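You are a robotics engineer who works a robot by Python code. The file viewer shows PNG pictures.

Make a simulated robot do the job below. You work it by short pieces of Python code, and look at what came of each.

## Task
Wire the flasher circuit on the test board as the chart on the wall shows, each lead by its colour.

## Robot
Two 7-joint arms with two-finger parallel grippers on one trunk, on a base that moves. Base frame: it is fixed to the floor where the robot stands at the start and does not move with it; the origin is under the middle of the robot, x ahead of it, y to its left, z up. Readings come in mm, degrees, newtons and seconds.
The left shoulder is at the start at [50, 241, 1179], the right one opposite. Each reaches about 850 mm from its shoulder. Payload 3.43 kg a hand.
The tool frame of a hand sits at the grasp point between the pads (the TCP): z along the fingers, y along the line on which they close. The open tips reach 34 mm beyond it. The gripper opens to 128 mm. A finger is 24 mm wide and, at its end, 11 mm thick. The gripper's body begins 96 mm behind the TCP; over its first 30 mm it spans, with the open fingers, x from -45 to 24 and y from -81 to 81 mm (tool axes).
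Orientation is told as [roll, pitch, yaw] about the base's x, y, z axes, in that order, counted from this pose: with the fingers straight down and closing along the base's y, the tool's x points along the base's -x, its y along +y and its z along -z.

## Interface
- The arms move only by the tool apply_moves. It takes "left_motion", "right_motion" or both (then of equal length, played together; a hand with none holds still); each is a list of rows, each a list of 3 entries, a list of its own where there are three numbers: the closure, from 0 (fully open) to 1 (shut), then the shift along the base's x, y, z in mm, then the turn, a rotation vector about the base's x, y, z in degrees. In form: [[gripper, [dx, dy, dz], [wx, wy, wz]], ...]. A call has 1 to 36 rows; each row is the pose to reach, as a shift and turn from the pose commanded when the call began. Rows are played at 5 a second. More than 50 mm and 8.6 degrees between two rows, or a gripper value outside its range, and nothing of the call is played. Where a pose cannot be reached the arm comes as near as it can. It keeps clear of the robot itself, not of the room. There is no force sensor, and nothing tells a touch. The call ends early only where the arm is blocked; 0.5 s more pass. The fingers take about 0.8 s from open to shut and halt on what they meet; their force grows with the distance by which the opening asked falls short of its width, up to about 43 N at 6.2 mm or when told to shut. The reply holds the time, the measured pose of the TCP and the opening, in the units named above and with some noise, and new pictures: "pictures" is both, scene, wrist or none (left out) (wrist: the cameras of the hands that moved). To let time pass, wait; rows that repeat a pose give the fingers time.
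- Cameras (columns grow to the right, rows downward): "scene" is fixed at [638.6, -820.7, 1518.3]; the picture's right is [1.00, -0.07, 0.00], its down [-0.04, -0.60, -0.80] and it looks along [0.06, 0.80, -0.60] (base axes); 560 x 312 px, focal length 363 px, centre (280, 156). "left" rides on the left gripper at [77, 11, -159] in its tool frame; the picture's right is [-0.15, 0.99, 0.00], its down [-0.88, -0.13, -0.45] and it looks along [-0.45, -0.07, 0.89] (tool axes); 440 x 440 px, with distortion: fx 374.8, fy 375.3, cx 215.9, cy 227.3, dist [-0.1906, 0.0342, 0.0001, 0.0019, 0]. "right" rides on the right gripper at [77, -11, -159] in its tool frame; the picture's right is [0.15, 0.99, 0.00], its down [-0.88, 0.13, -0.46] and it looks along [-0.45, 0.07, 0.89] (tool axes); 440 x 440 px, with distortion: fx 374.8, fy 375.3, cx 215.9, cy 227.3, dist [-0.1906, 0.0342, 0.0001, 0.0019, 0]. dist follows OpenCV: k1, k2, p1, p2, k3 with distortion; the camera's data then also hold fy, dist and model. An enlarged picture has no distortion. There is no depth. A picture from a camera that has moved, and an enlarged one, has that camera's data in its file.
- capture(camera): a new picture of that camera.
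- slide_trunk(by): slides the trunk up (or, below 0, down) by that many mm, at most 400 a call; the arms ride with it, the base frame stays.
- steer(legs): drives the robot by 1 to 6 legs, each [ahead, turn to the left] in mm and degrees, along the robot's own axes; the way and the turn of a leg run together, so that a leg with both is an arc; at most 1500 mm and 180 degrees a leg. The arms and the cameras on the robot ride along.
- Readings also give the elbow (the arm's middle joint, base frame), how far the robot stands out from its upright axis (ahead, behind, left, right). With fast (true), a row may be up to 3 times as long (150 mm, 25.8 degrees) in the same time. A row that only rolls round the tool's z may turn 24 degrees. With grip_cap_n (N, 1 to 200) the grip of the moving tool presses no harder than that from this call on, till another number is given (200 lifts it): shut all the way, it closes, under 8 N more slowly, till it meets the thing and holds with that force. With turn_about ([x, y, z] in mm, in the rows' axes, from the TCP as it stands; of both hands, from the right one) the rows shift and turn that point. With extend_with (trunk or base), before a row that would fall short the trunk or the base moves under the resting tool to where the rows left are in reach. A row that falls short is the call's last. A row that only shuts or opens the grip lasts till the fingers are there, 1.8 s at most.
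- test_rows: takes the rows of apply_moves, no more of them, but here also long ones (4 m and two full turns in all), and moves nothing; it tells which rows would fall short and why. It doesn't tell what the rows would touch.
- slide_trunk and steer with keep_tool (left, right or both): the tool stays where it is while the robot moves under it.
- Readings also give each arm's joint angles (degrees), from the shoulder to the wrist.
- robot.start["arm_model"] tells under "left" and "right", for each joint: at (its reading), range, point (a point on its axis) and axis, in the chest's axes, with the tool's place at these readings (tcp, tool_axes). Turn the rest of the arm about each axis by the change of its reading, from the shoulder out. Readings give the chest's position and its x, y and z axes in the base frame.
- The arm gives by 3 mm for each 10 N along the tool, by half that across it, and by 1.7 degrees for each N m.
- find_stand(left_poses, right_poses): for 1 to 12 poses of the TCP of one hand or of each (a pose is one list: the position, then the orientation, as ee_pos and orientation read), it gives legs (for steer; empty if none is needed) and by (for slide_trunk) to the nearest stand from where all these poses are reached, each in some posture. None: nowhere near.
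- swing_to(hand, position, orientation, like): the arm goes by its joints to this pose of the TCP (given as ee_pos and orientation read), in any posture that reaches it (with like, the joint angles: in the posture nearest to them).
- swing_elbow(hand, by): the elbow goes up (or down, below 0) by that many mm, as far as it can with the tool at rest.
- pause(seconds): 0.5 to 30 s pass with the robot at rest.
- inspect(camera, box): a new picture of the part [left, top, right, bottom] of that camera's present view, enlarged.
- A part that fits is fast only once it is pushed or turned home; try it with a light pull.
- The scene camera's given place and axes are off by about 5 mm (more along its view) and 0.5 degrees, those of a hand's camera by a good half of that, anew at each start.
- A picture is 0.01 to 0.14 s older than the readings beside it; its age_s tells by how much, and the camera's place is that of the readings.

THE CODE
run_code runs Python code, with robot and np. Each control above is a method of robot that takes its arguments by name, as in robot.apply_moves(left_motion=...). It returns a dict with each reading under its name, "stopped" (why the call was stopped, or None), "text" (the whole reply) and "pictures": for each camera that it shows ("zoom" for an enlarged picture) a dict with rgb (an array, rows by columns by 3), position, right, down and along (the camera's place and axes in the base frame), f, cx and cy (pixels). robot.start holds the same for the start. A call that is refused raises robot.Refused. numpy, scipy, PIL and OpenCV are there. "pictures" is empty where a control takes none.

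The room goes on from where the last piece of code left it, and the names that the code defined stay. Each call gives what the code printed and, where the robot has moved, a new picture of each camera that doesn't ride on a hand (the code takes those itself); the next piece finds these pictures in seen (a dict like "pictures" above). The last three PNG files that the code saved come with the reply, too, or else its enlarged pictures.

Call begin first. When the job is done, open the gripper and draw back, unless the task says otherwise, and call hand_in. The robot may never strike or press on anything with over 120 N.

Request:
begin()

```text
The code runs in /workdir/runs/start0.
time_s: 0.0
left_ee_pos: [481.8, 162.7, 1146.3]
left_orientation: [-0.1, 0.0, 0.2]
left_opening: 127.8
left_joint angles: [128.7, 29.4, -110.7, 83.1, -57.2, 94.3, -131.0]
left_elbow: [271.3, 376.4, 1349.0]
right_ee_pos: [321.9, -186.5, 1073.6]
right_orientation: [0.0, -0.1, 0.0]
right_opening: 128.3
right_joint angles: [93.9, 48.6, -65.4, 127.1, -70.4, 110.0, -97.4]
right_elbow: [268.5, -459.6, 1201.8]
trunk travel left (down, up): [-350.0, 51.0]
robot x, y, heading: [3.7, 0.4, -0.1]
stands out: [530.0, 280.0, 449.0, 529.0]
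chest position: [-0.5, -0.1, 1178.7]
chest axes: [[1.0, 0.0, 0.0], [0.0, 1.0, 0.0], [0.0, 0.0, 1.0]]
at 0 s; pictures: scene
```

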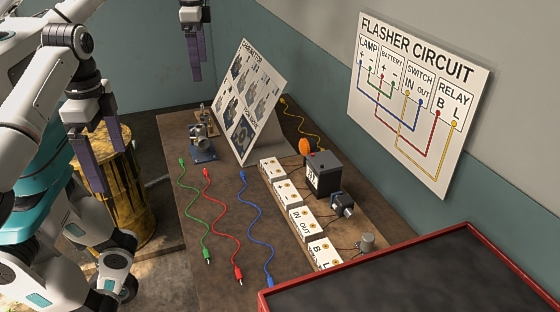

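```python
from PIL import Image
def save(p,name):
    Image.fromarray(p['rgb']).save(name)
r=robot.inspect(camera='scene',box=[335,0,505,210]); save(r['pictures']['zoom'],'a.png'); print(r['text'])
r=robot.inspect(camera='scene',box=[230,120,410,300]); save(r['pictures']['zoom'],'b.png')
r=robot.inspect(camera='scene',box=[150,80,340,312]); save(r['pictures']['zoom'],'c.png')
print(robot.start.keys()); print(robot.start['arm_model'])
```

```text
1.49 times; it has an f, cx and cy of its own
dict_keys(['stopped', 'text', 'time_s', 'left_ee_pos', 'left_orientation', 'left_opening', 'left_joint angles', 'left_elbow', 'right_ee_pos', 'right_orientation', 'right_opening', 'right_joint angles', 'right_elbow', 'trunk travel left (down, up)', 'robot x, y, heading', 'stands out', 'chest position', 'chest axes', 'pictures', 'arm_model'])
{'left': {'at': [128.7, 29.37, -110.66, 83.08, -57.24, 94.34, -131.01], 'range': [[-66.0, 170.0], [-23.0, 147.0], [-147.0, 147.0], [2.0, 144.0], [-164.0, 164.0], [-115.0, 115.0], [-172.0, 172.0]], 'point': [[50.0, 176.7, 0.0], [50.0, 241.1, 0.0], [113.2, 286.8, 50.7], [272.4, 376.9, 169.1], [347.5, 316.6, 187.3], [481.4, 163.5, 203.1], [481.5, 163.4, 148.1]], 'axis': [[0.0, -1.0, 0.0], [-0.6253, 0.0, 0.7804], [-0.6801, -0.4905, -0.5449], [0.45, 0.3074, -0.8384], [-0.6564, 0.7504, -0.0772], [0.7527, 0.6584, -0.0001], [-0.0009, 0.0012, 1.0]], 'slides': [False, False, False, False, False, False, False], 'tcp': [481.7, 163.2, -32.9], 'tool_axes': [[-1.0, -0.0029, -0.0009], [-0.0029, 1.0, -0.0012], [0.0009, -0.0012, -1.0]]}, 'right': {'at': [93.93, 48.55, -65.36, 127.06, -70.41, 109.99, -97.42], 'range': [[-66.0, 170.0], [-23.0, 147.0], [-147.0, 147.0], [2.0, 144.0], [-164.0, 164.0], [-115.0, 115.0], [-172.0, 172.0]], 'point': [[50.0, -176.8, 0.0], [50.0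, -241.2, 0.0], [111.4, -310.9, 4.2], [267.7, -461.5, 23.3], [297.8, -376.7, 62.5], [322.6, -186.6, 132.2], [322.6, -186.6, 77.2]], 'axis': [[0.0, -1.0, 0.0], [0.0686, 0.0, -0.9976], [0.6604, -0.7496, 0.0454], [-0.3742, -0.276, 0.8853], [0.1216, 0.9318, 0.3419], [-0.9916, 0.1294, 0.0], [0.0, 0.0, -1.0]], 'slides': [False, False, False, False, False, False, False], 'tcp': [322.6, -186.6, -103.8], 'tool_axes': [[-1.0, 0.0002, 0.0], [0.0002, 1.0, 0.0], [0.0, 0.0, -1.0]]}}
at 0 s; pictures: a.png, b.png, c.png
```

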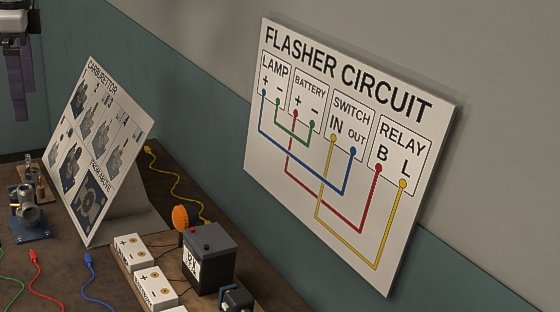

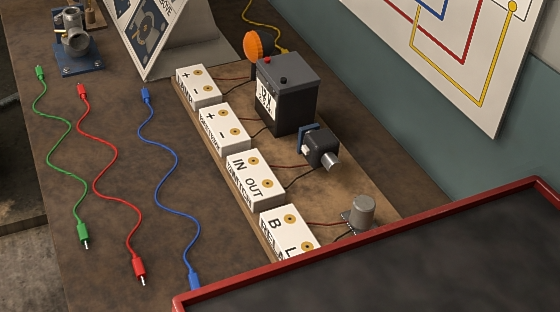

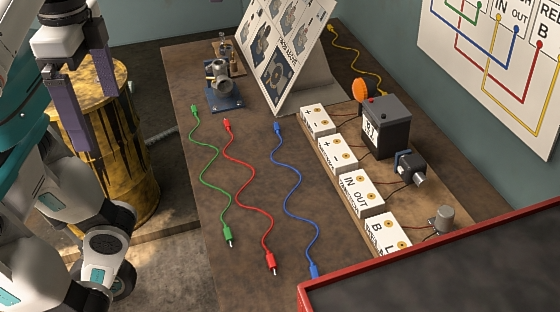

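```python
r=robot.inspect(camera='scene',box=[345,25,485,175]); save(r['pictures']['zoom'],'a.png'); print(r['text'])
r=robot.capture(camera='left'); L0=r['pictures']['left']; save(L0,'b.png'); print(r['text'])
r=robot.capture(camera='right'); R0=r['pictures']['right']; save(R0,'c.png')
print({k:v for k,v in L0.items() if k!='rgb'})
print({k:v for k,v in robot.start['pictures']['scene'].items() if k!='rgb'})
```

```text
2.08 times; it has an f, cx and cy of its own
taken
{'position': array([ 403.9,  173.8, 1305.6]), 'right': array([ 1.432e-01,  9.896e-01, -8.000e-04]), 'down': array([ 0.8805, -0.1271,  0.4567]), 'along': array([ 0.4519, -0.0662, -0.8896]), 'f': 374.8, 'cx': 215.9, 'cy': 227.3, 'fy': 375.3, 'dist': array([-1.906e-01,  3.420e-02,  1.000e-04,  1.900e-03,  0.000e+00]), 'model': 'radial', 'age_s': 0.022}
{'position': array([ 638.6, -820.7, 1518.3]), 'right': array([ 0.9974, -0.0715,  0.    ]), 'down': array([-0.0427, -0.5952, -0.8024]), 'along': array([ 0.0574,  0.8004, -0.5968]), 'f': 363.4, 'cx': 280.0, 'cy': 156.0, 'age_s': 0.07}
at 0 s; pictures: a.png, b.png, c.png
```

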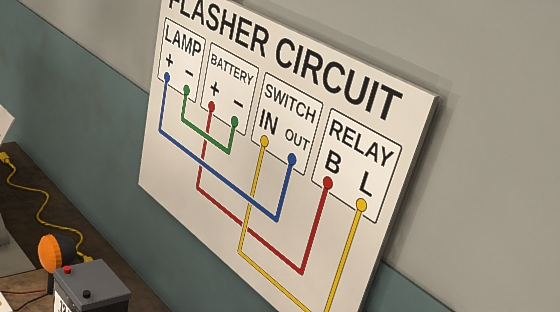

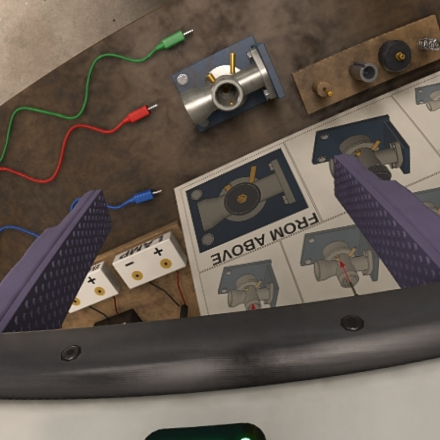

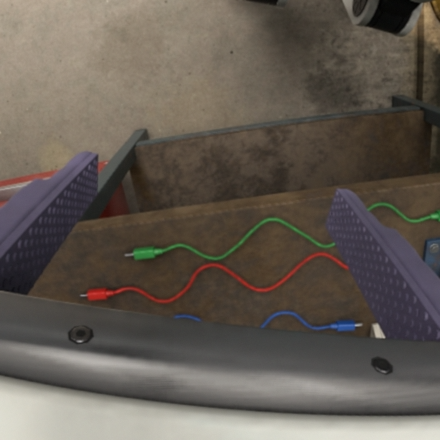

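```python
import cv2
from scipy.spatial.transform import Rotation as Rot
np.set_printoptions(precision=1,suppress=True,linewidth=160)
def Kd(p):
    K=np.array([[p['f'],0,p['cx']],[0,p.get('fy',p['f']),p['cy']],[0,0,1.]])
    d=np.array(p['dist'],float) if p.get('dist') is not None else np.zeros(5)
    return K,d
def Rc(p): return np.array([p['right'],p['down'],p['along']],float).T
def ray(p,uv):
    K,d=Kd(p)
    n=cv2.undistortPointsIter(np.array([[uv]],float),K,d,None,None,(3,100,1e-9))[0,0]
    v=Rc(p)@np.array([n[0],n[1],1.]); return np.array(p['position'],float),v/np.linalg.norm(v)
def onz(p,uv,z):
    o,v=ray(p,uv); return o+v*(z-o[2])/v[2]
def proj(p,X):
    K,d=Kd(p); X=np.atleast_2d(np.array(X,float))
    c=(X-np.array(p['position']))@Rc(p)
    x=c[:,0]/c[:,2]; y=c[:,1]/c[:,2]; r2=x*x+y*y
    k=1+d[0]*r2+d[1]*r2**2+d[4]*r2**3
    xd=x*k+2*d[2]*x*y+d[3]*(r2+2*x*x); yd=y*k+d[2]*(r2+2*y*y)+2*d[3]*x*y
    out=np.stack([K[0,0]*xd+K[0,2],K[1,1]*yd+K[1,2]],1)
    out[(c[:,2]<=0)|(r2>2.0)]=-1e4
    return out
def tri(*obs):
    A=np.zeros((3,3));b=np.zeros(3);rs=[]
    for p,uv in obs:
        o,v=ray(p,uv);M=np.eye(3)-np.outer(v,v);A+=M;b+=M@o;rs.append((o,M))
    X=np.linalg.solve(A,b)
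    return X,np.array([np.linalg.norm(M@(X-o)) for o,M in rs])
def ortho(p,z,x0,x1,y0,y1,s=1.0,grid=50):
    # top view: up=+x, left=+y ; s px per mm
    xs=x1-np.arange(int((x1-x0)*s))/s; ys=y1-np.arange(int((y1-y0)*s))/s
    XX,YY=np.meshgrid(xs,ys,indexing='ij')
    uv=proj(p,np.stack([XX.ravel(),YY.ravel(),np.full(XX.size,z)],1)).astype(np.float32)
    im=cv2.remap(p['rgb'],uv[:,0].reshape(XX.shape),uv[:,1].reshape(XX.shape),cv2.INTER_CUBIC)
    if grid:
        ov=im.copy()
        for x in np.arange(np.ceil(x0/grid)*grid,x1+1,grid):
            r=int(round((x1-x)*s)); cv2.line(ov,(0,r),(im.shape[1],r),(0,255,255),1)
        for y in np.arange(np.ceil(y0/grid)*grid,y1+1,grid):
            c=int(round((y1-y)*s)); cv2.line(ov,(c,0),(c,im.shape[0]),(0,255,255),1)
        im=cv2.addWeighted(ov,0.25,im,0.75,0)
        for x in np.arange(np.ceil(x0/grid)*grid,x1+1,grid):
            r=int(round((x1-x)*s)); cv2.putText(im,str(int(x)),(2,r-2),0,0.35,(255,255,0),1)
        for y in np.arange(np.ceil(y0/grid)*grid,y1+1,grid):
            c=int(round((y1-y)*s)); cv2.putText(im,str(int(y)),(c+2,10),0,0.35,(255,255,0),1)
    return im
def sv(im,name): Image.fromarray(im).save(name)
S0=robot.start['pictures']['scene']
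print('green L plug',tri((S0,(181,162)),(L0,(174,40)),(R0,(439,216))))
print('red L plug',tri((S0,(205,172)),(L0,(138,114))))
print('blue L plug',tri((S0,(242,175)),(L0,(144,197)),(R0,(345,326))))
print('green R plug',tri((S0,(206,253)),(R0,(145,254))))
print('red R plug',tri((S0,(238,272)),(R0,(98,295))))
print('lamp +',tri((S0,(273,162)),(L0,(166,264))))
print('lamp -',tri((S0,(277,170)),(L0,(138,275))))
```

```text
green L plug (array([392.4, 121.4, 813. ]), array([4.7, 2. , 5.1]))
red L plug (array([472.7,  59.6, 813.5]), array([1.8, 1.8]))
blue L plug (array([588. ,  43.2, 816. ]), array([7.3, 2. , 6.1]))
green R plug (array([ 504.6, -253.9,  820. ]), array([2., 2.]))
red R plug (array([ 581. , -315.6,  823.2]), array([1., 1.]))
lamp + (array([683.3,  57.7, 844.3]), array([3.8, 3.8]))
lamp - (array([693.2,  13.1, 848.6]), array([4.4, 4.4]))
at 0 s; pictures: none, as the robot has not moved
```

```python
r=robot.inspect(camera='scene',box=[140,60,420,312]); Z=r['pictures']['zoom']
sv(ortho(Z,810,250,1150,-600,600,0.8,100),'a.png')
r=robot.inspect(camera='scene',box=[255,80,355,170]); Z2=r['pictures']['zoom']; save(Z2,'b.png')
r=robot.inspect(camera='scene',box=[0,0,280,312]); save(r['pictures']['zoom'],'c.png')
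print(Z['rgb'].shape)
```

```text
(312, 560, 3)
at 0 s; pictures: a.png, b.png, c.png
```

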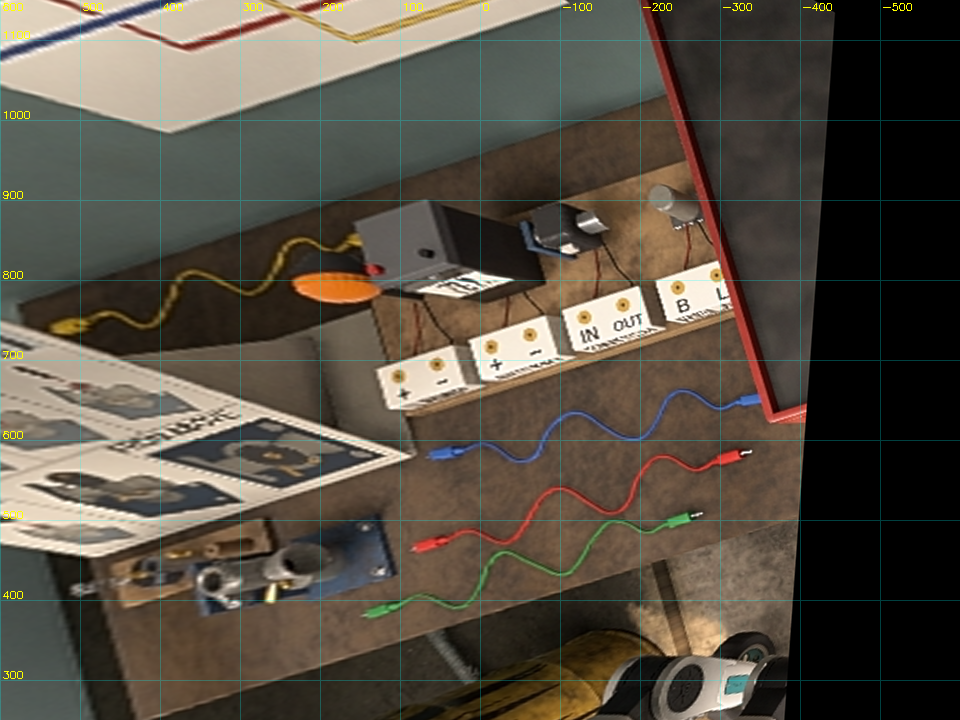

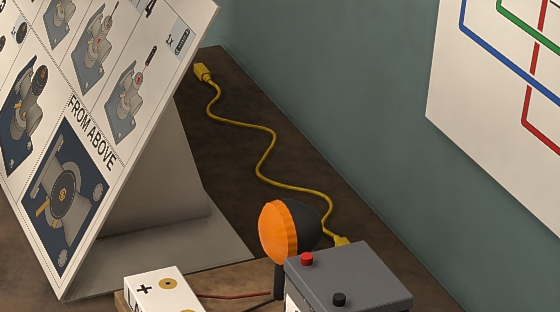

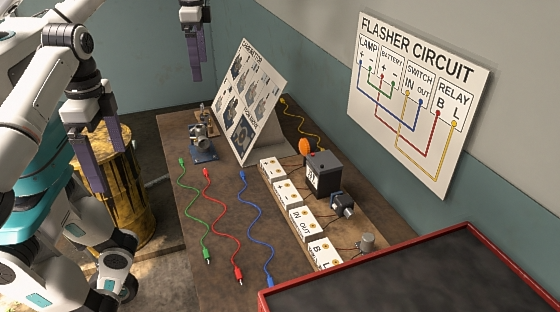

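```python
R0m=np.diag([-1.,1,-1])
def o2R(o): return Rot.from_euler('xyz',o,degrees=True).as_matrix()@R0m
def R2o(R): return Rot.from_matrix(R@R0m).as_euler('xyz',degrees=True)
def rv(v): return Rot.from_rotvec(np.array(v,float),degrees=True).as_matrix()
ST={}; CMD={}; GR={'left':0.0,'right':0.0}
def upd(r,resync=()):
    for k,v in r.items():
        if k not in('pictures','text'): ST[k]=v
    for h in resync: CMD[h]=meas(h)
def meas(h): return np.array(ST[h+'_ee_pos'],float),o2R(ST[h+'_orientation'])
upd(robot.start,('left','right'))
def show(h=None):
    for hh in ([h] if h else ['left','right']):
        p,R=meas(hh); pc,Rcm=CMD[hh]
        print(hh,'pos',p,'ori',np.array(ST[hh+'_orientation']),'open',ST[hh+'_opening'],'err',p-pc,'%.1fdeg'%np.degrees(Rot.from_matrix(R@Rcm.T).magnitude()),'q',np.array(ST[hh+'_joint angles']).round(0),'elb',np.array(ST[hh+'_elbow']).round(0))
def mkrows(h,wps,step=30,astep=6,g=None):
    # wps: list of (pos,R[,grip]); returns absolute list
    p0,R0_=CMD[h]; out=[]; gg=GR[h] if g is None else g
    for w in wps:
        p1=np.array(w[0],float) if w[0] is not None else p0
        R1=w[1] if len(w)>1 and w[1] is not None else R0_
        if len(w)>2 and w[2] is not None: gg=w[2]
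        dr=Rot.from_matrix(R1@R0_.T).as_rotvec(degrees=True)
        n=int(max(1,np.ceil(np.linalg.norm(p1-p0)/step),np.ceil(np.linalg.norm(dr)/astep)))
        for i in range(1,n+1): out.append((p0+(p1-p0)*i/n, rv(dr*i/n)@R0_, gg))
        p0,R0_=p1,R1
    return out
def rel(h,ab):
    p0,R0_=CMD[h]
    return [[float(g),[float(x) for x in (p-p0)],[float(x) for x in Rot.from_matrix(R@R0_.T).as_rotvec(degrees=True)]] for p,R,g in ab]
def play(h,ab,quiet=False,**kw):
    r=None
    for i in range(0,len(ab),36):
        ch=ab[i:i+36]
        r=robot.apply_moves(**{h+'_motion':rel(h,ch)},**kw)
        upd(r); CMD[h]=(ch[-1][0].copy(),ch[-1][1].copy()); GR[h]=ch[-1][2]
        if r['stopped'] or 'short' in r['text']:
            print('!! STOPPED',r['stopped'],r['text']); show(h); CMD[h]=meas(h); raise RuntimeError('move stopped')
    if not quiet: show(h)
    return r
def go(h,*wps,step=30,astep=6,g=None,quiet=False,**kw):
    return play(h,mkrows(h,wps,step,astep,g),quiet,**kw)
def test(h,*wps):
    ab=mkrows(h,wps,step=400,astep=40)
    r=robot.test_rows(**{h+'_motion':rel(h,ab)}); return r['text']
def cap(c,name=None):
    r=robot.capture(camera=c); p=r['pictures'][c]
    if name: save(p,name)
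    return p
def zoom(c,box,name=None):
    r=robot.inspect(camera=c,box=[int(b) for b in box]); p=r['pictures']['zoom']
    if name: save(p,name)
    return p
for z in (900,950,1000,1050,1100): print(z,onz(S0,(259,293),z),onz(S0,(468,223),z))
print(test('right',([480,-150,1180],o2R([0,0,19]))))
r=go('right',([400,-190,1180],o2R([0,0,19])))
print(r['text'])
R1=cap('right','a.png')
```

```text
900 [ 627.4 -421.8  900. ] [1108.1 -278.   900. ]
950 [ 628.3 -454.1  950. ] [1070.1 -321.9  950. ]
1000 [ 629.2 -486.3 1000. ] [1032.2 -365.8 1000. ]
1050 [ 630.1 -518.6 1050. ] [ 994.2 -409.7 1050. ]
1100 [ 631.  -550.9 1100. ] [ 956.2 -453.5 1100. ]
every row is in reach
right pos [ 400.3 -191.5 1182.6] ori [ 0.2  0.4 19.1] open 128.3 err [ 0.3 -1.5  2.6] 0.5deg q [ 123.   42.  -88.   99.  -61.  109. -137.] elb [ 257. -432. 1311.]
time_s: 1.5
left_ee_pos: [481.8, 162.5, 1146.2]
left_orientation: [0.0, 0.1, 0.2]
left_opening: 127.8
left_joint angles: [128.6, 29.4, -110.7, 83.2, -57.3, 94.3, -131.0]
left_elbow: [271.1, 374.7, 1350.1]
right_ee_pos: [400.3, -191.5, 1182.6]
right_orientation: [0.2, 0.4, 19.1]
right_opening: 128.3
right_joint angles: [122.7, 41.6, -88.3, 98.6, -60.6, 108.8, -136.7]
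right_elbow: [257.1, -431.7, 1310.8]
right joints allow a turn about the tool's z of: [330.0, -40.0]
trunk travel left (down, up): [-350.0, 51.0]
robot x, y, heading: [3.7, 0.4, -0.1]
stands out: [530.0, 280.0, 449.0, 494.0]
chest position: [0.9, 0.2, 1180.1]
chest axes: [[1.0, 0.0, -0.0001], [0.0, 1.0, 0.0002], [0.0001, -0.0002, 1.0]]
at 2 s; pictures: scene, a.png
```

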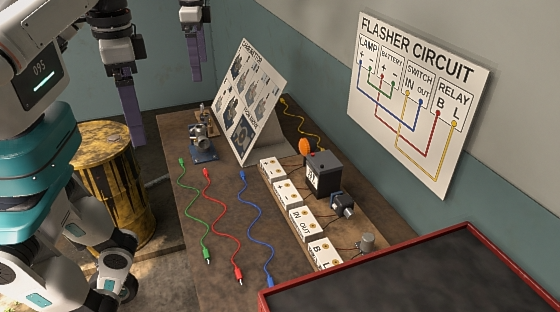

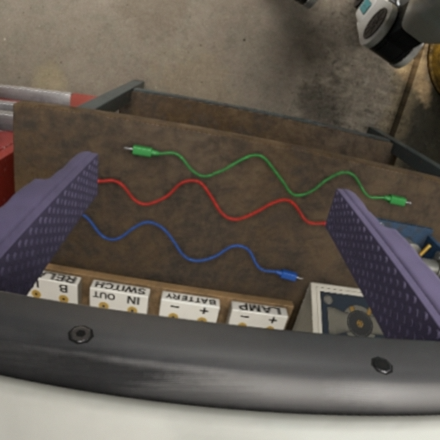

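```python
print(test('right',([560,-140,1150],o2R([0,-10,19]))))
go('right',([560,-140,1150],o2R([0,-10,19])))
R2=cap('right','a.png')
print(test('right',([520,-300,1180],o2R([0,-10,-30]))))
go('right',([520,-300,1180],o2R([0,-10,-30])))
R3=cap('right','b.png')
```

```text
every row is in reach
right pos [ 560.4 -140.9 1150.6] ori [-0.3 -9.7 19.3] open 128.3 err [ 0.4 -0.9  0.6] 0.5deg q [ 117.   24.  -96.   70.  -73.   94. -153.] elb [ 312. -351. 1309.]
every row is in reach
right pos [ 520.1 -299.6 1181.7] ori [  0.2  -9.8 -30.3] open 128.3 err [0.1 0.4 1.7] 0.4deg q [ 126.   43. -102.   79.  -76.  103. -115.] elb [ 249. -437. 1318.]
at 6 s; pictures: scene, a.png, b.png
```

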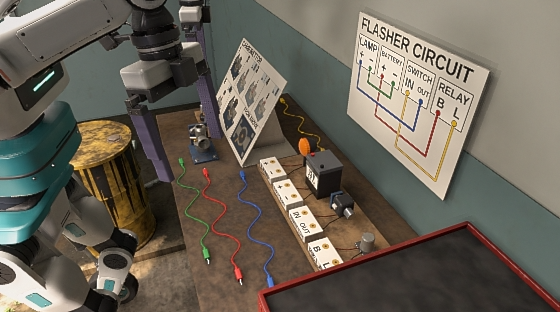

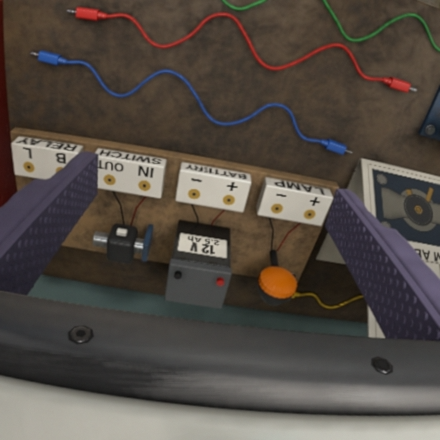

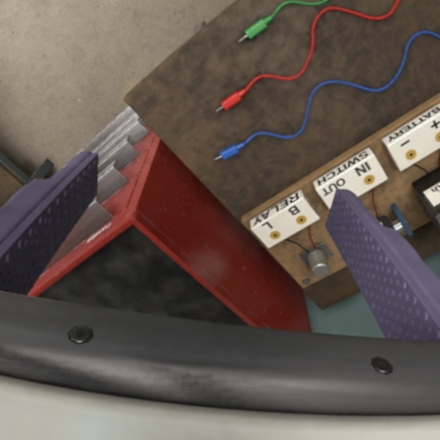

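```python
print('cab corner',tri((S0,(259,293)),(R3,(133,216))))
print('IN',tri((R2,(145,186)),(R3,(369,180))))
print('L',tri((R2,(29,167)),(R3,(275,235))))
print('bat-',tri((R2,(194,193)),(R3,(411,155))))
print('lamp+',tri((R2,(310,214)),(L0,(166,264))))
print('lamp-',tri((R2,(279,210)),(L0,(138,275))))
print('blueR',tri((R2,(47,58)),(R3,(230,152))))
print('redR',tri((R2,(87,14)),(R3,(232,100)),(R0,(98,295))))
print('blueL',tri((R2,(335,147)),(L0,(144,197)),(R1,(286,275))))
print('greenR',tri((R3,(257,28)),(R0,(145,254)),(R1,(143,151))))
print('greenL',tri((L0,(174,40)),(R1,(398,201))))
print('redL',tri((L0,(138,114)),(R2,(399,85))))
print('bench corner', onz(R3,(124,98),805), onz(R1,(14,101),805), onz(R1,(439,176),805), onz(R3,(322,308),805))
print('lamp',tri((R2,(277,282)),(S0,(304,146))))
print('bat red',tri((R2,(220,283)),(Z2,(306,258))))
sv(ortho(R2,808,450,1000,-450,300,1.2,50),'a.png')
sv(ortho(R3,808,450,1000,-650,100,1.2,50),'b.png')
```

```text
cab corner (array([ 627.7, -457.6,  954.8]), array([0.8, 0.8]))
IN (array([ 723. , -165.7,  890.1]), array([0.2, 0.2]))
L (array([ 766.7, -312.6,  891.3]), array([0., 0.]))
bat- (array([ 694.6, -109.6,  904.9]), array([0.5, 0.5]))
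lamp+ (array([677.7,  61.1, 855.4]), array([2.6, 2.6]))
lamp- (array([691. ,  16.9, 857.6]), array([1.3, 1.3]))
blueR (array([ 628.3, -330.8,  872.5]), array([1., 1.]))
redR (array([ 572.5, -310.4,  836.7]), array([2.7, 3.6, 1.7]))
blueL (array([586.6,  43.5, 820.3]), array([3.8, 1.9, 2.9]))
greenR (array([ 497.5, -249.9,  835.7]), array([3.9, 1.3, 2.9]))
greenL (array([390.5, 124.5, 825.9]), array([0.9, 0.9]))
redL (array([470.6,  62.7, 826.6]), array([2.1, 2.1]))
bench corner [ 521.4 -451.3  805. ] [ 522.  -461.6  805. ] [322.6 175.5 805. ] [1057.9 -285.   805. ]
lamp (array([776. ,  64.9, 894.9]), array([3.4, 3.4]))
bat red (array([787.5, -23.9, 928.9]), array([4., 4.]))
at 6 s; pictures: a.png, b.png
```

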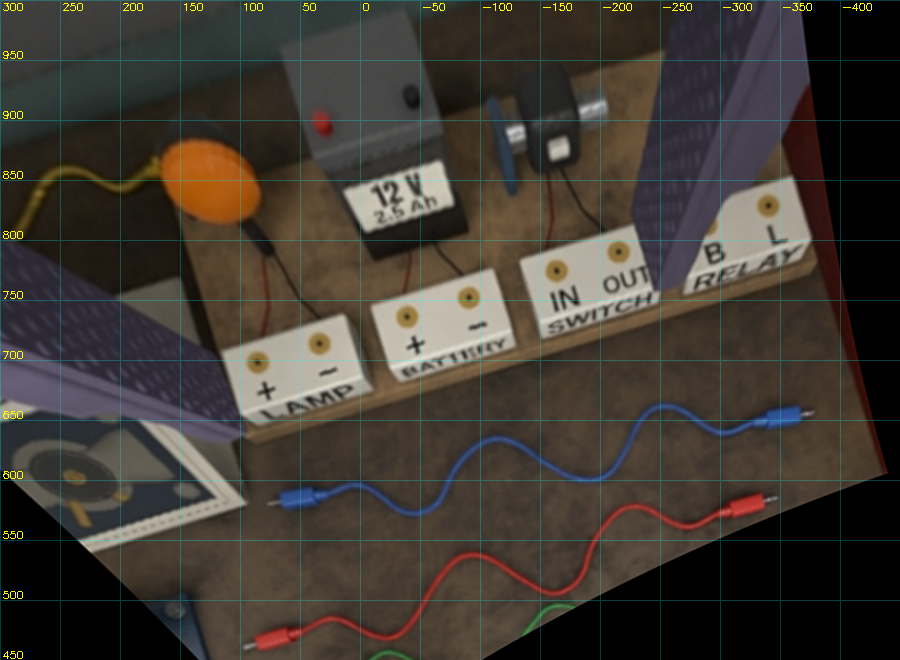

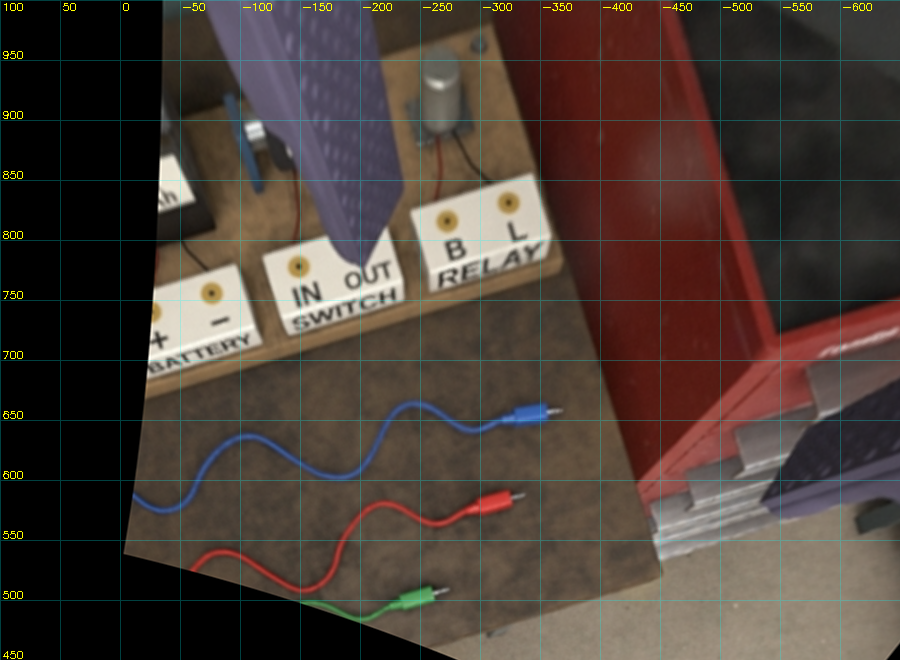

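```python
TH=np.radians(17.0)
def setTH(t):
    global U,V,B,TH
    TH=t;U=np.array([np.cos(TH),np.sin(TH),0]);V=np.array([-np.sin(TH),np.cos(TH),0]);B=np.array([U,V,[0,0,1.]]).T
setTH(TH)
def tob(X): return np.array(X,float)@B
def frb(x): return B@np.array(x,float)
def onplane(p,uv,n,d):
    o,v=ray(p,uv); return o+v*(d-o@n)/(v@n)
e0=onz(S0,(242,167),815);print('easel BR',e0,tob(e0))
e1=onplane(S0,(286,82),V,e0@V);print('easel TR',e1,tob(e1))
e2=onz(S0,(244,38),e1[2]);print('easel TL',e2,tob(e2))
for n,uv in dict(benchFL=(157,114),benchFR=(202,311),benchBL=(291,94),backedge=(415,236),yl=(283,101),yr=(322,148)).items(): print(n,tob(onz(S0,uv,815)))
for n,uv in dict(wallfloor=(135,114),wf2=(210,100),barrelbottom=(140,250),wheel=(120,298)).items(): print(n,onz(S0,uv,0),tob(onz(S0,uv,0)))
for uv in [(360,11),(489,69),(444,199),(346,113)]: print('chart',tob(onplane(S0,uv,U,915)))
z=zoom('right',[195,65,275,175],'a.png')
z=zoom('right',[240,170,330,280],'b.png')
z=zoom('scene',[100,20,240,200],'c.png')
```

```text
easel BR [584.   73.7 815. ] [ 580.1 -100.3  815. ]
easel TR [ 722.6  116.1 1077.2] [ 725.  -100.3 1077.2]
easel TL [ 602.5  492.1 1077.2] [ 720.   294.5 1077.2]
benchFL [367.9 332.8 815. ]
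benchFR [ 368.5 -530.8  815. ]
benchBL [911.8 301.9 815. ]
backedge [ 905.6 -523.8  815. ]
yl [857.7 256.3 815. ]
yr [858.3 -98.  815. ]
wallfloor [-372.4 1883.3    0. ] [ 194.5 1909.9    0. ]
wf2 [ 227.4 2086.2    0. ] [ 827.4 1928.6    0. ]
barrelbottom [  0.8 451.5   0. ] [132.8 431.6   0. ]
wheel [-25.9 178.8   0. ] [ 27.5 178.6   0. ]
chart [ 915.  -135.  1258.7]
chart [ 915.  -552.7 1267.1]
chart [ 915.  -557.8  968.3]
chart [ 915.  -128.7  953.7]
at 6 s; pictures: a.png, b.png, c.png
```

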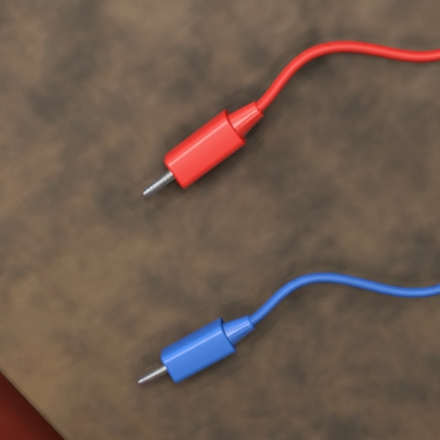

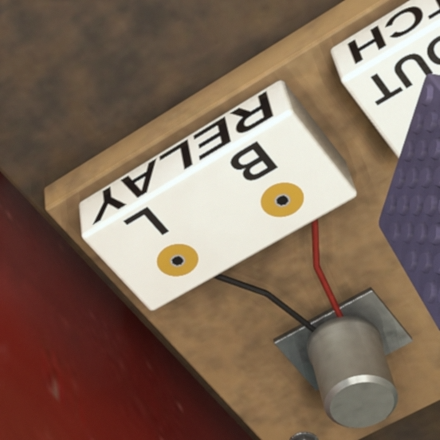

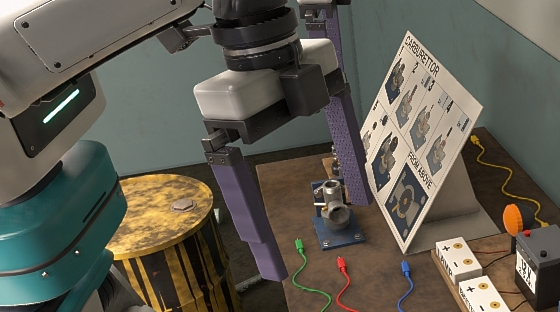

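```python
def Rb(yaw,pitch=0,roll=0):
    # orientation in bench axes: pitch<0 tilts fingers toward heading
    return o2R([roll,pitch,yaw+np.degrees(TH)])
print(test('left',([420,400,1230],o2R([0,-20,45]))))
go('left',([430,250,1230],o2R([0,-10,20])),([400,430,1230],o2R([0,-20,45])))
L1=cap('left','a.png')
print(test('left',([250,520,1230],o2R([0,-10,90]))))
go('left',([250,520,1230],o2R([0,-10,90])))
L2=cap('left','b.png')
```

```text
every row is in reach
left pos [ 401.2  431.6 1229.2] ori [  0.2 -19.9  45.1] open 127.8 err [ 1.2  1.6 -0.8] 0.3deg q [ 156.   65. -120.  100.  -79.  112. -108.] elb [ 120.  514. 1309.]
left hand would fall short: row 1, 2 (row 1: joint 1, 6 at its end (1 is at the shoulder); short by 38.0 mm and 10.0 degrees; another posture of the arm reaches the last pose; with extend_with the robot looks for a place from which the rows are in reach)
!! STOPPED None time_s: 9.5
left_ee_pos: [360.0, 455.4, 1229.1]
left_orientation: [-0.8, -17.2, 58.2]
left_opening: 127.8
left_joint angles: [169.3, 67.3, -131.8, 101.7, -76.2, 115.4, -98.7]
left_elbow: [88.8, 521.1, 1306.4]
left hand out of reach, approached as far as the arm can: row 3 (row 3: joint 1, 6 at its end (1 is at the shoulder); short by 17.0 mm and 4.0 degrees)
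right_ee_pos: [520.6, -300.4, 1179.6]
right_orientation: [0.0, -9.8, -30.0]
right_opening: 128.3
right_joint angles: [127.0, 42.3, -103.7, 78.7, -74.8, 102.6, -115.6]
right_elbow: [245.8, -435.0, 1316.8]
left joints allow a turn about the tool's z of: [70.0, -270.0]
trunk travel left (down, up): [-350.0, 51.0]
robot x, y, heading: [3.7, 0.4, -0.1]
stands out: [573.0, 280.0, 590.0, 503.0]
chest position: [0.2, -1.0, 1177.4]
chest axes: [[1.0, -0.0001, -0.0002], [0.0001, 1.0, 0.0001], [0.0002, -0.0001, 1.0]]
left pos [ 360.   455.4 1229.1] ori [ -0.8 -17.2  58.2] open 127.8 err [110.  -64.6  -0.9] 32.8deg q [ 169.   67. -132.  102.  -76.  115.  -99.] elb [  89.  521. 1306.]
Traceback (most recent call last):
  File "code9", line 9, in <module>
    go('left',([250,520,1230],o2R([0,-10,90])))
    ~~^^^^^^^^^^^^^^^^^^^^^^^^^^^^^^^^^^^^^^^^^
  File "code5", line 43, in go
    return play(h,mkrows(h,wps,step,astep,g),quiet,**kw)
  File "code5", line 39, in play
    print('!! STOPPED',r['stopped'],r['text']); show(h); CMD[h]=meas(h); raise RuntimeError('move stopped')
                                                                         ^^^^^^^^^^^^^^^^^^^^^^^^^^^^^^^^^^
RuntimeError: move stopped
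at 9 s; pictures: scene, a.png
```

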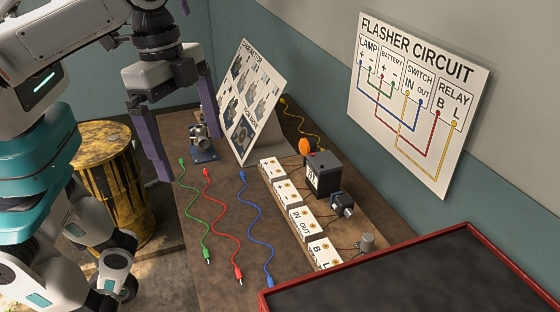

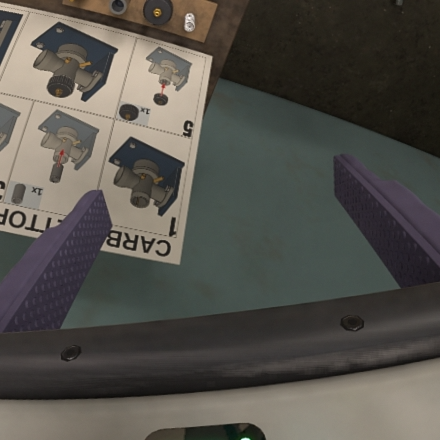

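```python
L2=cap('left','a.png')
def trygo(h,*wps,**kw):
    t=test(h,*wps)
    if 'every row' in t: return go(h,*wps,**kw)
    print('NOT DONE:',t); return None
if trygo('left',([330,520,1120],o2R([0,0,45])),([200,600,1100],o2R([0,0,80]))):
    L3=cap('left','b.png')
if trygo('left',([150,520,1100],o2R([0,15,80]))):
    L4=cap('left','c.png')
```

```text
NOT DONE: left hand would fall short: row 1, 2 (row 1: joint 1, 6 at its end (1 is at the shoulder); short by 118.0 mm and 19.0 degrees; another posture of the arm reaches the last pose; with extend_with the robot looks for a place from which the rows are in reach)
NOT DONE: left hand would fall short: row 1 (row 1: joint 1, 6 at its end (1 is at the shoulder); short by 254.0 mm and 38.0 degrees; another posture of the arm reaches the last pose; with extend_with the robot looks for a place from which the rows are in reach)
at 9 s; pictures: scene, a.png
```

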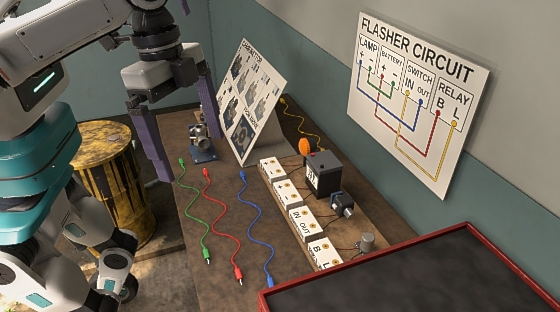

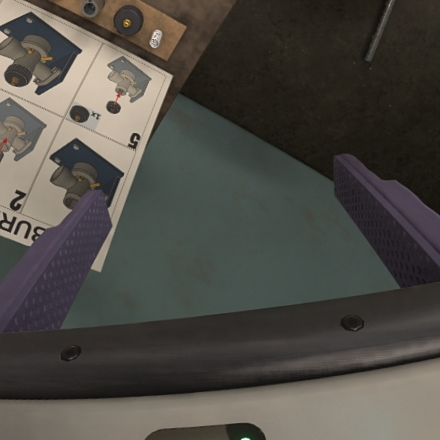

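```python
from scipy.optimize import least_squares
AM=robot.start['arm_model']
def rotax(a,t):
    K=np.array([[0,-a[2],a[1]],[a[2],0,-a[0]],[-a[1],a[0],0]]);return np.eye(3)+np.sin(t)*K+(1-np.cos(t))*K@K
MD={h:dict(at=np.array(AM[h]['at']),pt=np.array(AM[h]['point']),ax=np.array([np.array(a)/np.linalg.norm(a) for a in AM[h]['axis']]),tcp=np.array(AM[h]['tcp']),R=np.array(AM[h]['tool_axes']).T,rng=np.array(AM[h]['range'])) for h in AM}
def chest():
    return np.array(ST['chest position'],float),np.array(ST['chest axes'],float).T
def fk(h,q,ch=None):
    m=MD[h]; cp,cR=ch if ch is not None else chest()
    R=cR.copy(); t=cp.copy(); pts=[]
    for i in range(7):
        pts.append(R@m['pt'][i]+t)
        Ri=rotax(m['ax'][i],np.radians(q[i]-m['at'][i]))
        t=t+R@(m['pt'][i]-Ri@m['pt'][i]); R=R@Ri
    return R@m['tcp']+t,R@m['R'],np.array(pts)
def ik(h,p,R,q0,ch=None,wreg=0.02,margin=3):
    m=MD[h]; lo=m['rng'][:,0]+margin; hi=m['rng'][:,1]-margin
    q0=np.clip(np.array(q0,float),lo+1e-3,hi-1e-3)
    def f(q):
        pp,RR,_=fk(h,q,ch)
        return np.concatenate([pp-p,Rot.from_matrix(RR@R.T).as_rotvec(degrees=True)*4,wreg*(q-q0)])
    s=least_squares(f,q0,bounds=(lo,hi),max_nfev=60)
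    return s.x,np.linalg.norm(s.fun[:6])
for h in ('left','right'):
    p,R,pts=fk(h,ST[h+'_joint angles']); print(p,meas(h)[0],R2o(R),ST[h+'_orientation'],pts[3],ST[h+'_elbow'])
def iks(h,p,R,ch=None,n=12,seed=0):
    rs=np.random.RandomState(seed); m=MD[h]; out=[]
    for i in range(n):
        q0=m['rng'][:,0]+(m['rng'][:,1]-m['rng'][:,0])*rs.uniform(.15,.85,7)
        q,e=ik(h,np.array(p,float),R,q0,ch)
        if e<2: out.append((np.min(np.minimum(q-m['rng'][:,0],m['rng'][:,1]-q)),q,fk(h,q,ch)[2][3]))
    out.sort(key=lambda a:-a[0]); return out
for mg,q,e in iks('left',[200,600,1100],o2R([0,-10,80])): print(round(mg),q,e)
```

```text
[ 358.5  454.3 1229.4] [ 360.   455.4 1229.1] [ -0.9 -17.3  58.1] [-0.8, -17.2, 58.2] [  88.2  520.4 1305.9] [88.8, 521.1, 1306.4]
[ 520.9 -300.7 1181.1] [ 520.6 -300.4 1179.6] [  0.   -9.8 -30. ] [0.0, -9.8, -30.0] [ 246.6 -436.5 1319.3] [245.8, -435.0, 1316.8]
13 [  67.5  123.5  -50.2  110.    99.4 -101.6   71. ] [ -91.3  507.  1250. ]
11 [  96.5   12.8   63.5  110.   -97.8 -104.1  -44.9] [ 345.6  326.4 1219.9]
10 [  72.   121.6  -51.7  110.    97.4 -104.8   71.5] [ -87.7  512.4 1235.4]
10 [  44.6  136.8  -47.1  110.   -67.1   82.1 -114.6] [ -91.7  463.  1340.8]
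8 [  76.   120.   -53.2  110.    95.7 -107.4   71.8] [ -83.8  516.6 1223.3]
3 [  34.4  144.   -48.4  110.   -58.6   72.3 -119.7] [ -75.4  434.4 1384.7]
3 [  34.4  144.   -48.4  110.   -58.6   72.3 -119.7] [ -75.4  434.4 1384.7]
3 [  89.4   16.5   59.6  110.   -92.7 -112.   -45.7] [ 342.6  344.8 1184.7]
3 [  89.4   16.5   59.6  110.   -92.7 -112.   -45.7] [ 342.6  344.8 1184.8]
3 [  89.4   16.5   59.6  110.   -92.7 -112.   -45.7] [ 342.6  344.8 1184.8]
at 9 s; pictures: none, as the robot has not moved
```

```python
SV=[]
trygo('left',([400,430,1200],o2R([0,-15,45])),([420,400,1130],o2R([0,-5,45])))
for i,yaw in enumerate([90,150,215]):
    Rr=o2R([0,-5,45])@rv([0,0,-(yaw-45)])
    if trygo('left',(None,Rr),astep=8):
        SV.append(cap('left','abc'[i]+'.png'))
```

```text
left pos [ 417.6  400.6 1129.1] ori [-0.2 -4.9 45.1] open 127.8 err [-2.4  0.6 -0.9] 0.2deg q [ 142.   66. -121.  100.  -73.  102. -106.] elb [ 145.  518. 1284.]
left pos [ 418.   400.2 1129.5] ori [-3.8 -3.7 90.1] open 127.8 err [-2.   0.2 -0.5] 0.3deg q [ 145.   65. -124.  100.  -72.  102.  -61.] elb [ 142.  515. 1289.]
left pos [ 418.2  400.7 1129.8] ori [ -5.    1.3 149.9] open 127.8 err [-1.8  0.7 -0.2] 0.2deg q [ 146.   65. -127.   99.  -71.  101.   -1.] elb [ 140.  517. 1294.]
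left pos [ 417.8  401.  1130.5] ori [  -0.9    5.1 -144.9] open 127.8 err [-2.2  1.   0.5] 0.2deg q [ 145.   65. -125.   99.  -72.  101.   64.] elb [ 142.  515. 1291.]
at 17 s; pictures: scene, a.png, b.png, c.png
```

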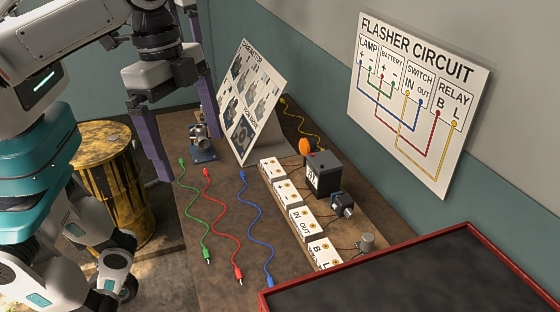

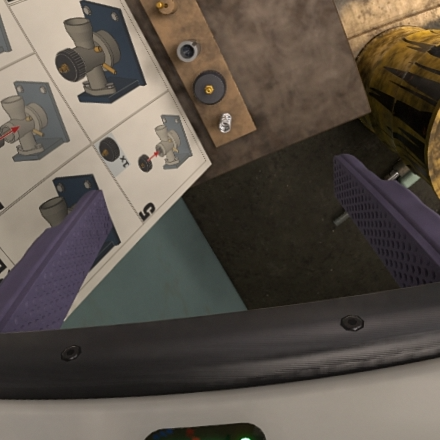

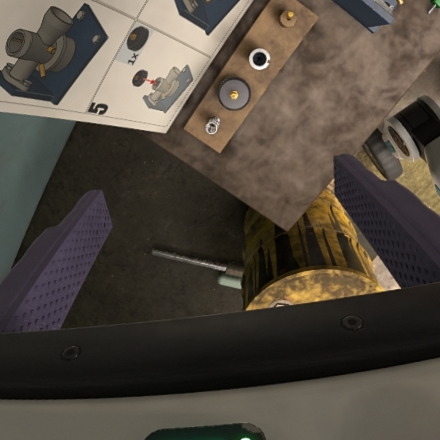

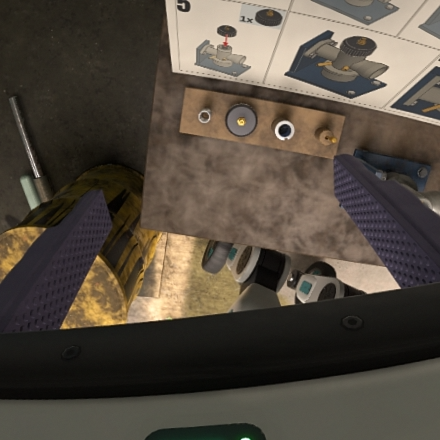

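```python
def orthob(p,z,u0,u1,v0,v1,s=1.0,grid=50):
    q=dict(p)
    for k in('position','right','down','along'): q[k]=tob(p[k])
    return ortho(q,z,u0,u1,v0,v1,s,grid)
ims=[orthob(p,0,-400,1100,-500,1500,0.3,200) for p in (SV[0],SV[1],SV[2],R1)]
sv(np.vstack([np.hstack(ims[:2]),np.hstack(ims[2:])]),'a.png')
z=zoom('scene',[0,130,220,312],'b.png')
def pose(p,R): return [float(x) for x in p]+[float(x) for x in R2o(R)]
for nm,b in (('yr',[858,-105,850]),('yl',[858,260,850])):
    for pit in (0,-30,-45,-60):
        for h in ('left','right'):
            try:
                r=robot.find_stand(**{h+'_poses':[pose(frb(b),Rb(0,pit))]}); print(nm,pit,h,r['text'])
            except robot.Refused as e: print(e)
```

```text
yr 0 left legs: [[0.0, -45.0], [212.1, 0.0], [0.0, -15.0]]
by: -100.0
yr 0 right legs: [[0.0, -45.0], [212.1, 0.0], [0.0, 135.0]]
by: -100.0
yr -30 left legs: [[0.0, -45.0], [212.1, 0.0], [0.0, 30.0]]
by: -100.0
yr -30 right legs: [[75.0, 0.0], [0.0, 60.0]]
by: 0.0
yr -45 left legs: [[75.0, 0.0], [0.0, -30.0]]
by: 0.0
yr -45 right legs: [[75.0, 0.0], [0.0, 60.0]]
by: 0.0
yr -60 left legs: [[0.0, -45.0], [106.1, 0.0], [0.0, 30.0]]
by: -100.0
yr -60 right legs: [[0.0, 45.0], [106.1, 0.0], [0.0, -15.0]]
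by: -100.0
yl 0 left legs: [[0.0, 45.0], [106.1, 0.0], [0.0, -75.0]]
by: -100.0
yl 0 right legs: [[0.0, 45.0], [106.1, 0.0], [0.0, 45.0]]
by: -100.0
yl -30 left legs: [[0.0, 45.0], [106.1, 0.0], [0.0, -60.0]]
by: 0.0
yl -30 right legs: [[0.0, 45.0], [106.1, 0.0], [0.0, 45.0]]
by: 0.0
yl -45 left legs: [[0.0, 45.0], [106.1, 0.0], [0.0, -45.0]]
by: -100.0
yl -45 right legs: [[0.0, 45.0], [106.1, 0.0], [0.0, 45.0]]
by: 0.0
yl -60 left legs: [[0.0, 45.0], [106.1, 0.0], [0.0, -45.0]]
by: 0.0
yl -60 right legs: [[0.0, -90.0], [-75.0, 0.0], [0.0, 180.0]]
by: 0.0
at 17 s; pictures: scene, a.png, b.png
```

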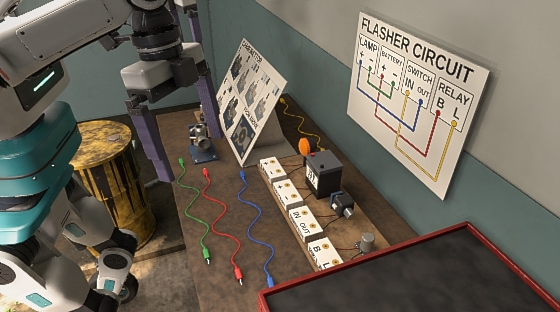

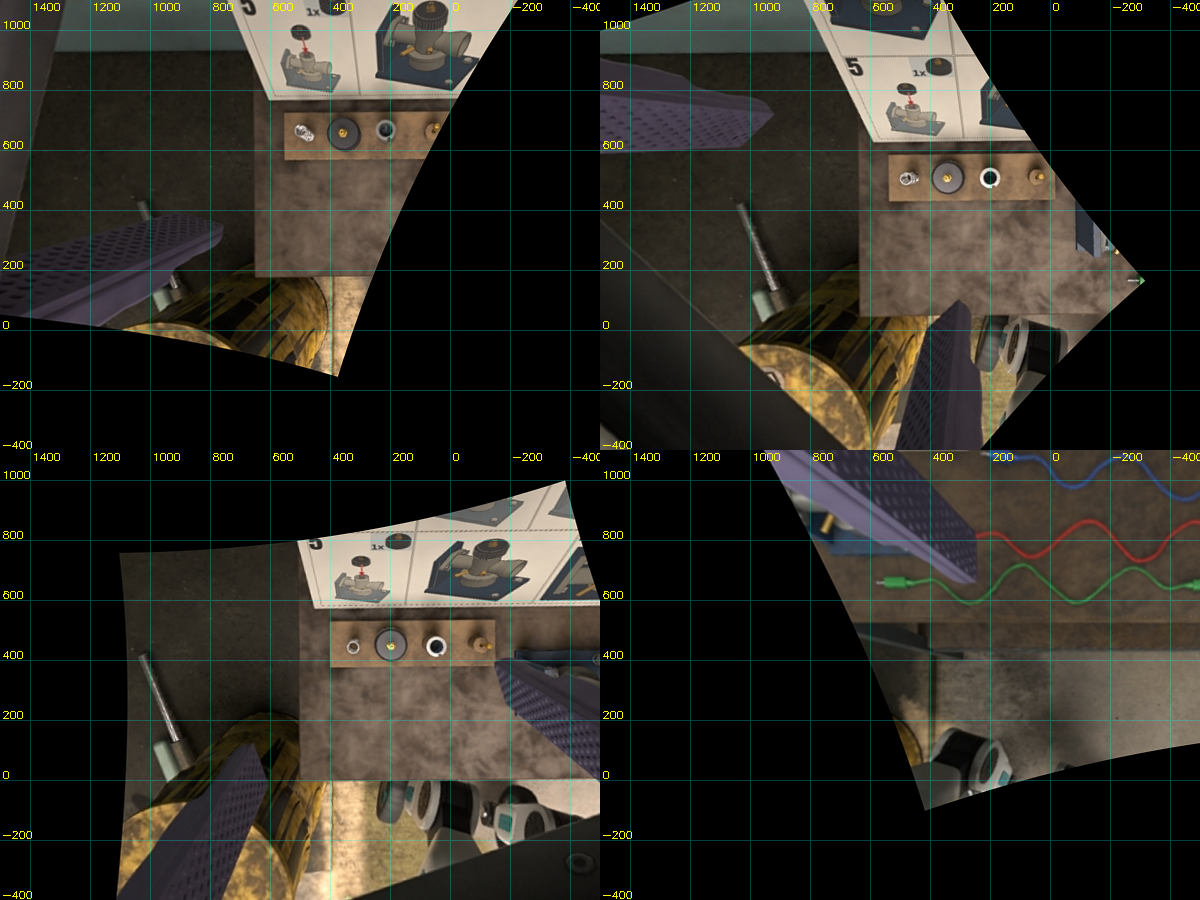

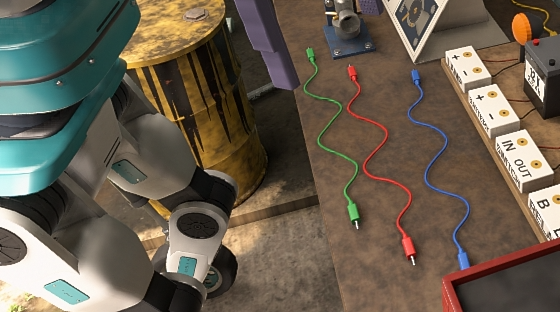

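```python
Y=np.array([0,1.,0])
for n,uv in dict(chest=(60,80),chestlow=(58,98),waist=(68,130),hip=(68,160),hiplow=(50,200),kneeL=(137,240),wheelL=(137,282),kneeR=(118,305)).items():
    print(n,[onplane(S0,uv,Y,y) for y in (-150,0,150)])
trygo('left',(None,o2R([0,-5,45])),astep=8)
trygo('right',([480,-280,1130],o2R([0,0,-10])))
Rr=o2R([0,0,-10])@rv([0,0,179])
if trygo('right',(None,o2R([0,0,-100])),(None,o2R([0,0,-189])),astep=8):
    RB=cap('right','a.png')
```

```text
chest [array([ 266.3, -150. , 1221.1]), array([ 183. ,    0. , 1154.7]), array([  99.7,  150. , 1088.2])]
chestlow [array([ 249.3, -150. , 1183.5]), array([ 162.2,    0. , 1108.7]), array([  75.1,  150. , 1033.8])]
waist [array([ 243.3, -150. , 1109.4]), array([ 154.9,    0. , 1017.9]), array([ 66.5, 150. , 926.5])]
hip [array([ 217.2, -150. , 1032.2]), array([123. ,   0. , 923.4]), array([ 28.8, 150. , 814.7])]
hiplow [array([ 136.6, -150. ,  916.6]), array([ 24.3,   0. , 782.1]), array([-88. , 150. , 647.5])]
kneeL [array([ 303.8, -150. ,  759. ]), array([228.9,   0. , 589.1]), array([154. , 150. , 419.3])]
wheelL [array([ 261.4, -150. ,  575. ]), array([177.1,   0. , 364.1]), array([ 92.7, 150. , 153.1])]
kneeR [array([ 177.1, -150. ,  462.7]), array([ 73.9,   0. , 226.6]), array([-29.3, 150. ,  -9.4])]
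left pos [ 417.9  401.7 1130.3] ori [-0.1 -5.3 44.6] open 127.8 err [-2.1  1.7  0.3] 0.5deg q [ 136.   67. -113.  100.  -75.  105. -105.] elb [ 151.  521. 1271.]
right pos [ 480.9 -279.6 1130.4] ori [  0.2  -0.1 -10. ] open 128.3 err [0.9 0.4 0.4] 0.2deg q [ 121.   47. -101.   87.  -69.  103. -130.] elb [ 246. -453. 1292.]
right pos [ 481.1 -279.2 1130.6] ori [  0.1   0.1 170.7] open 128.3 err [1.1 0.8 0.6] 0.3deg q [ 134.   43. -121.   87.  -60.   94.   45.] elb [ 225. -440. 1337.]
at 28 s; pictures: scene, a.png
```

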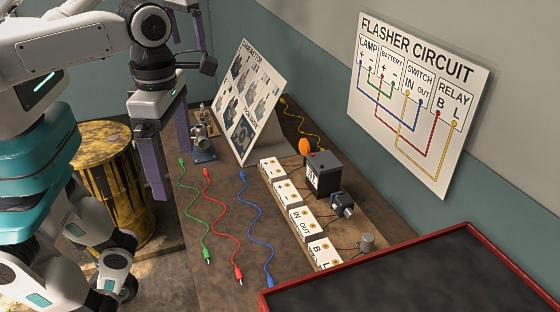

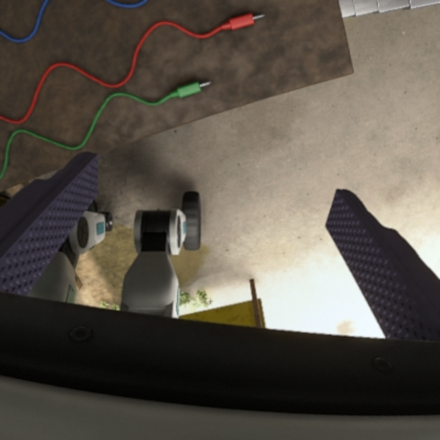

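```python
trygo('left',([380,260,1130],o2R([0,0,10])))
trygo('right',([380,-400,1130],o2R([0,0,-135])),astep=8)
RC=cap('right','a.png')
trygo('right',(None,o2R([0,0,-80])),astep=8)
RD=cap('right','b.png')
ims=[orthob(p,0,-900,900,-1700,300,0.3,200) for p in (RB,RC,RD,R3)]
sv(np.vstack([np.hstack(ims[:2]),np.hstack(ims[2:])]),'c.png')
```

```text
left pos [ 377.7  262.1 1130.5] ori [-0.1  0.   9.9] open 127.8 err [-2.3  2.1  0.5] 0.1deg q [ 134.   56. -108.  111.  -61.   99. -116.] elb [ 190.  490. 1307.]
right pos [ 381.  -399.1 1130.8] ori [   0.1   -0.1 -134.9] open 128.3 err [1.  0.9 0.8] 0.2deg q [ 144.   71. -120.  103.  -69.  108.  -14.] elb [ 128. -527. 1268.]
right pos [ 380.7 -400.3 1130.7] ori [  0.2   0.  -79.9] open 128.3 err [ 0.7 -0.3  0.7] 0.2deg q [ 140.   72. -114.  103.  -70.  109.  -69.] elb [ 130. -530. 1260.]
at 33 s; pictures: scene, a.png, b.png, c.png
```

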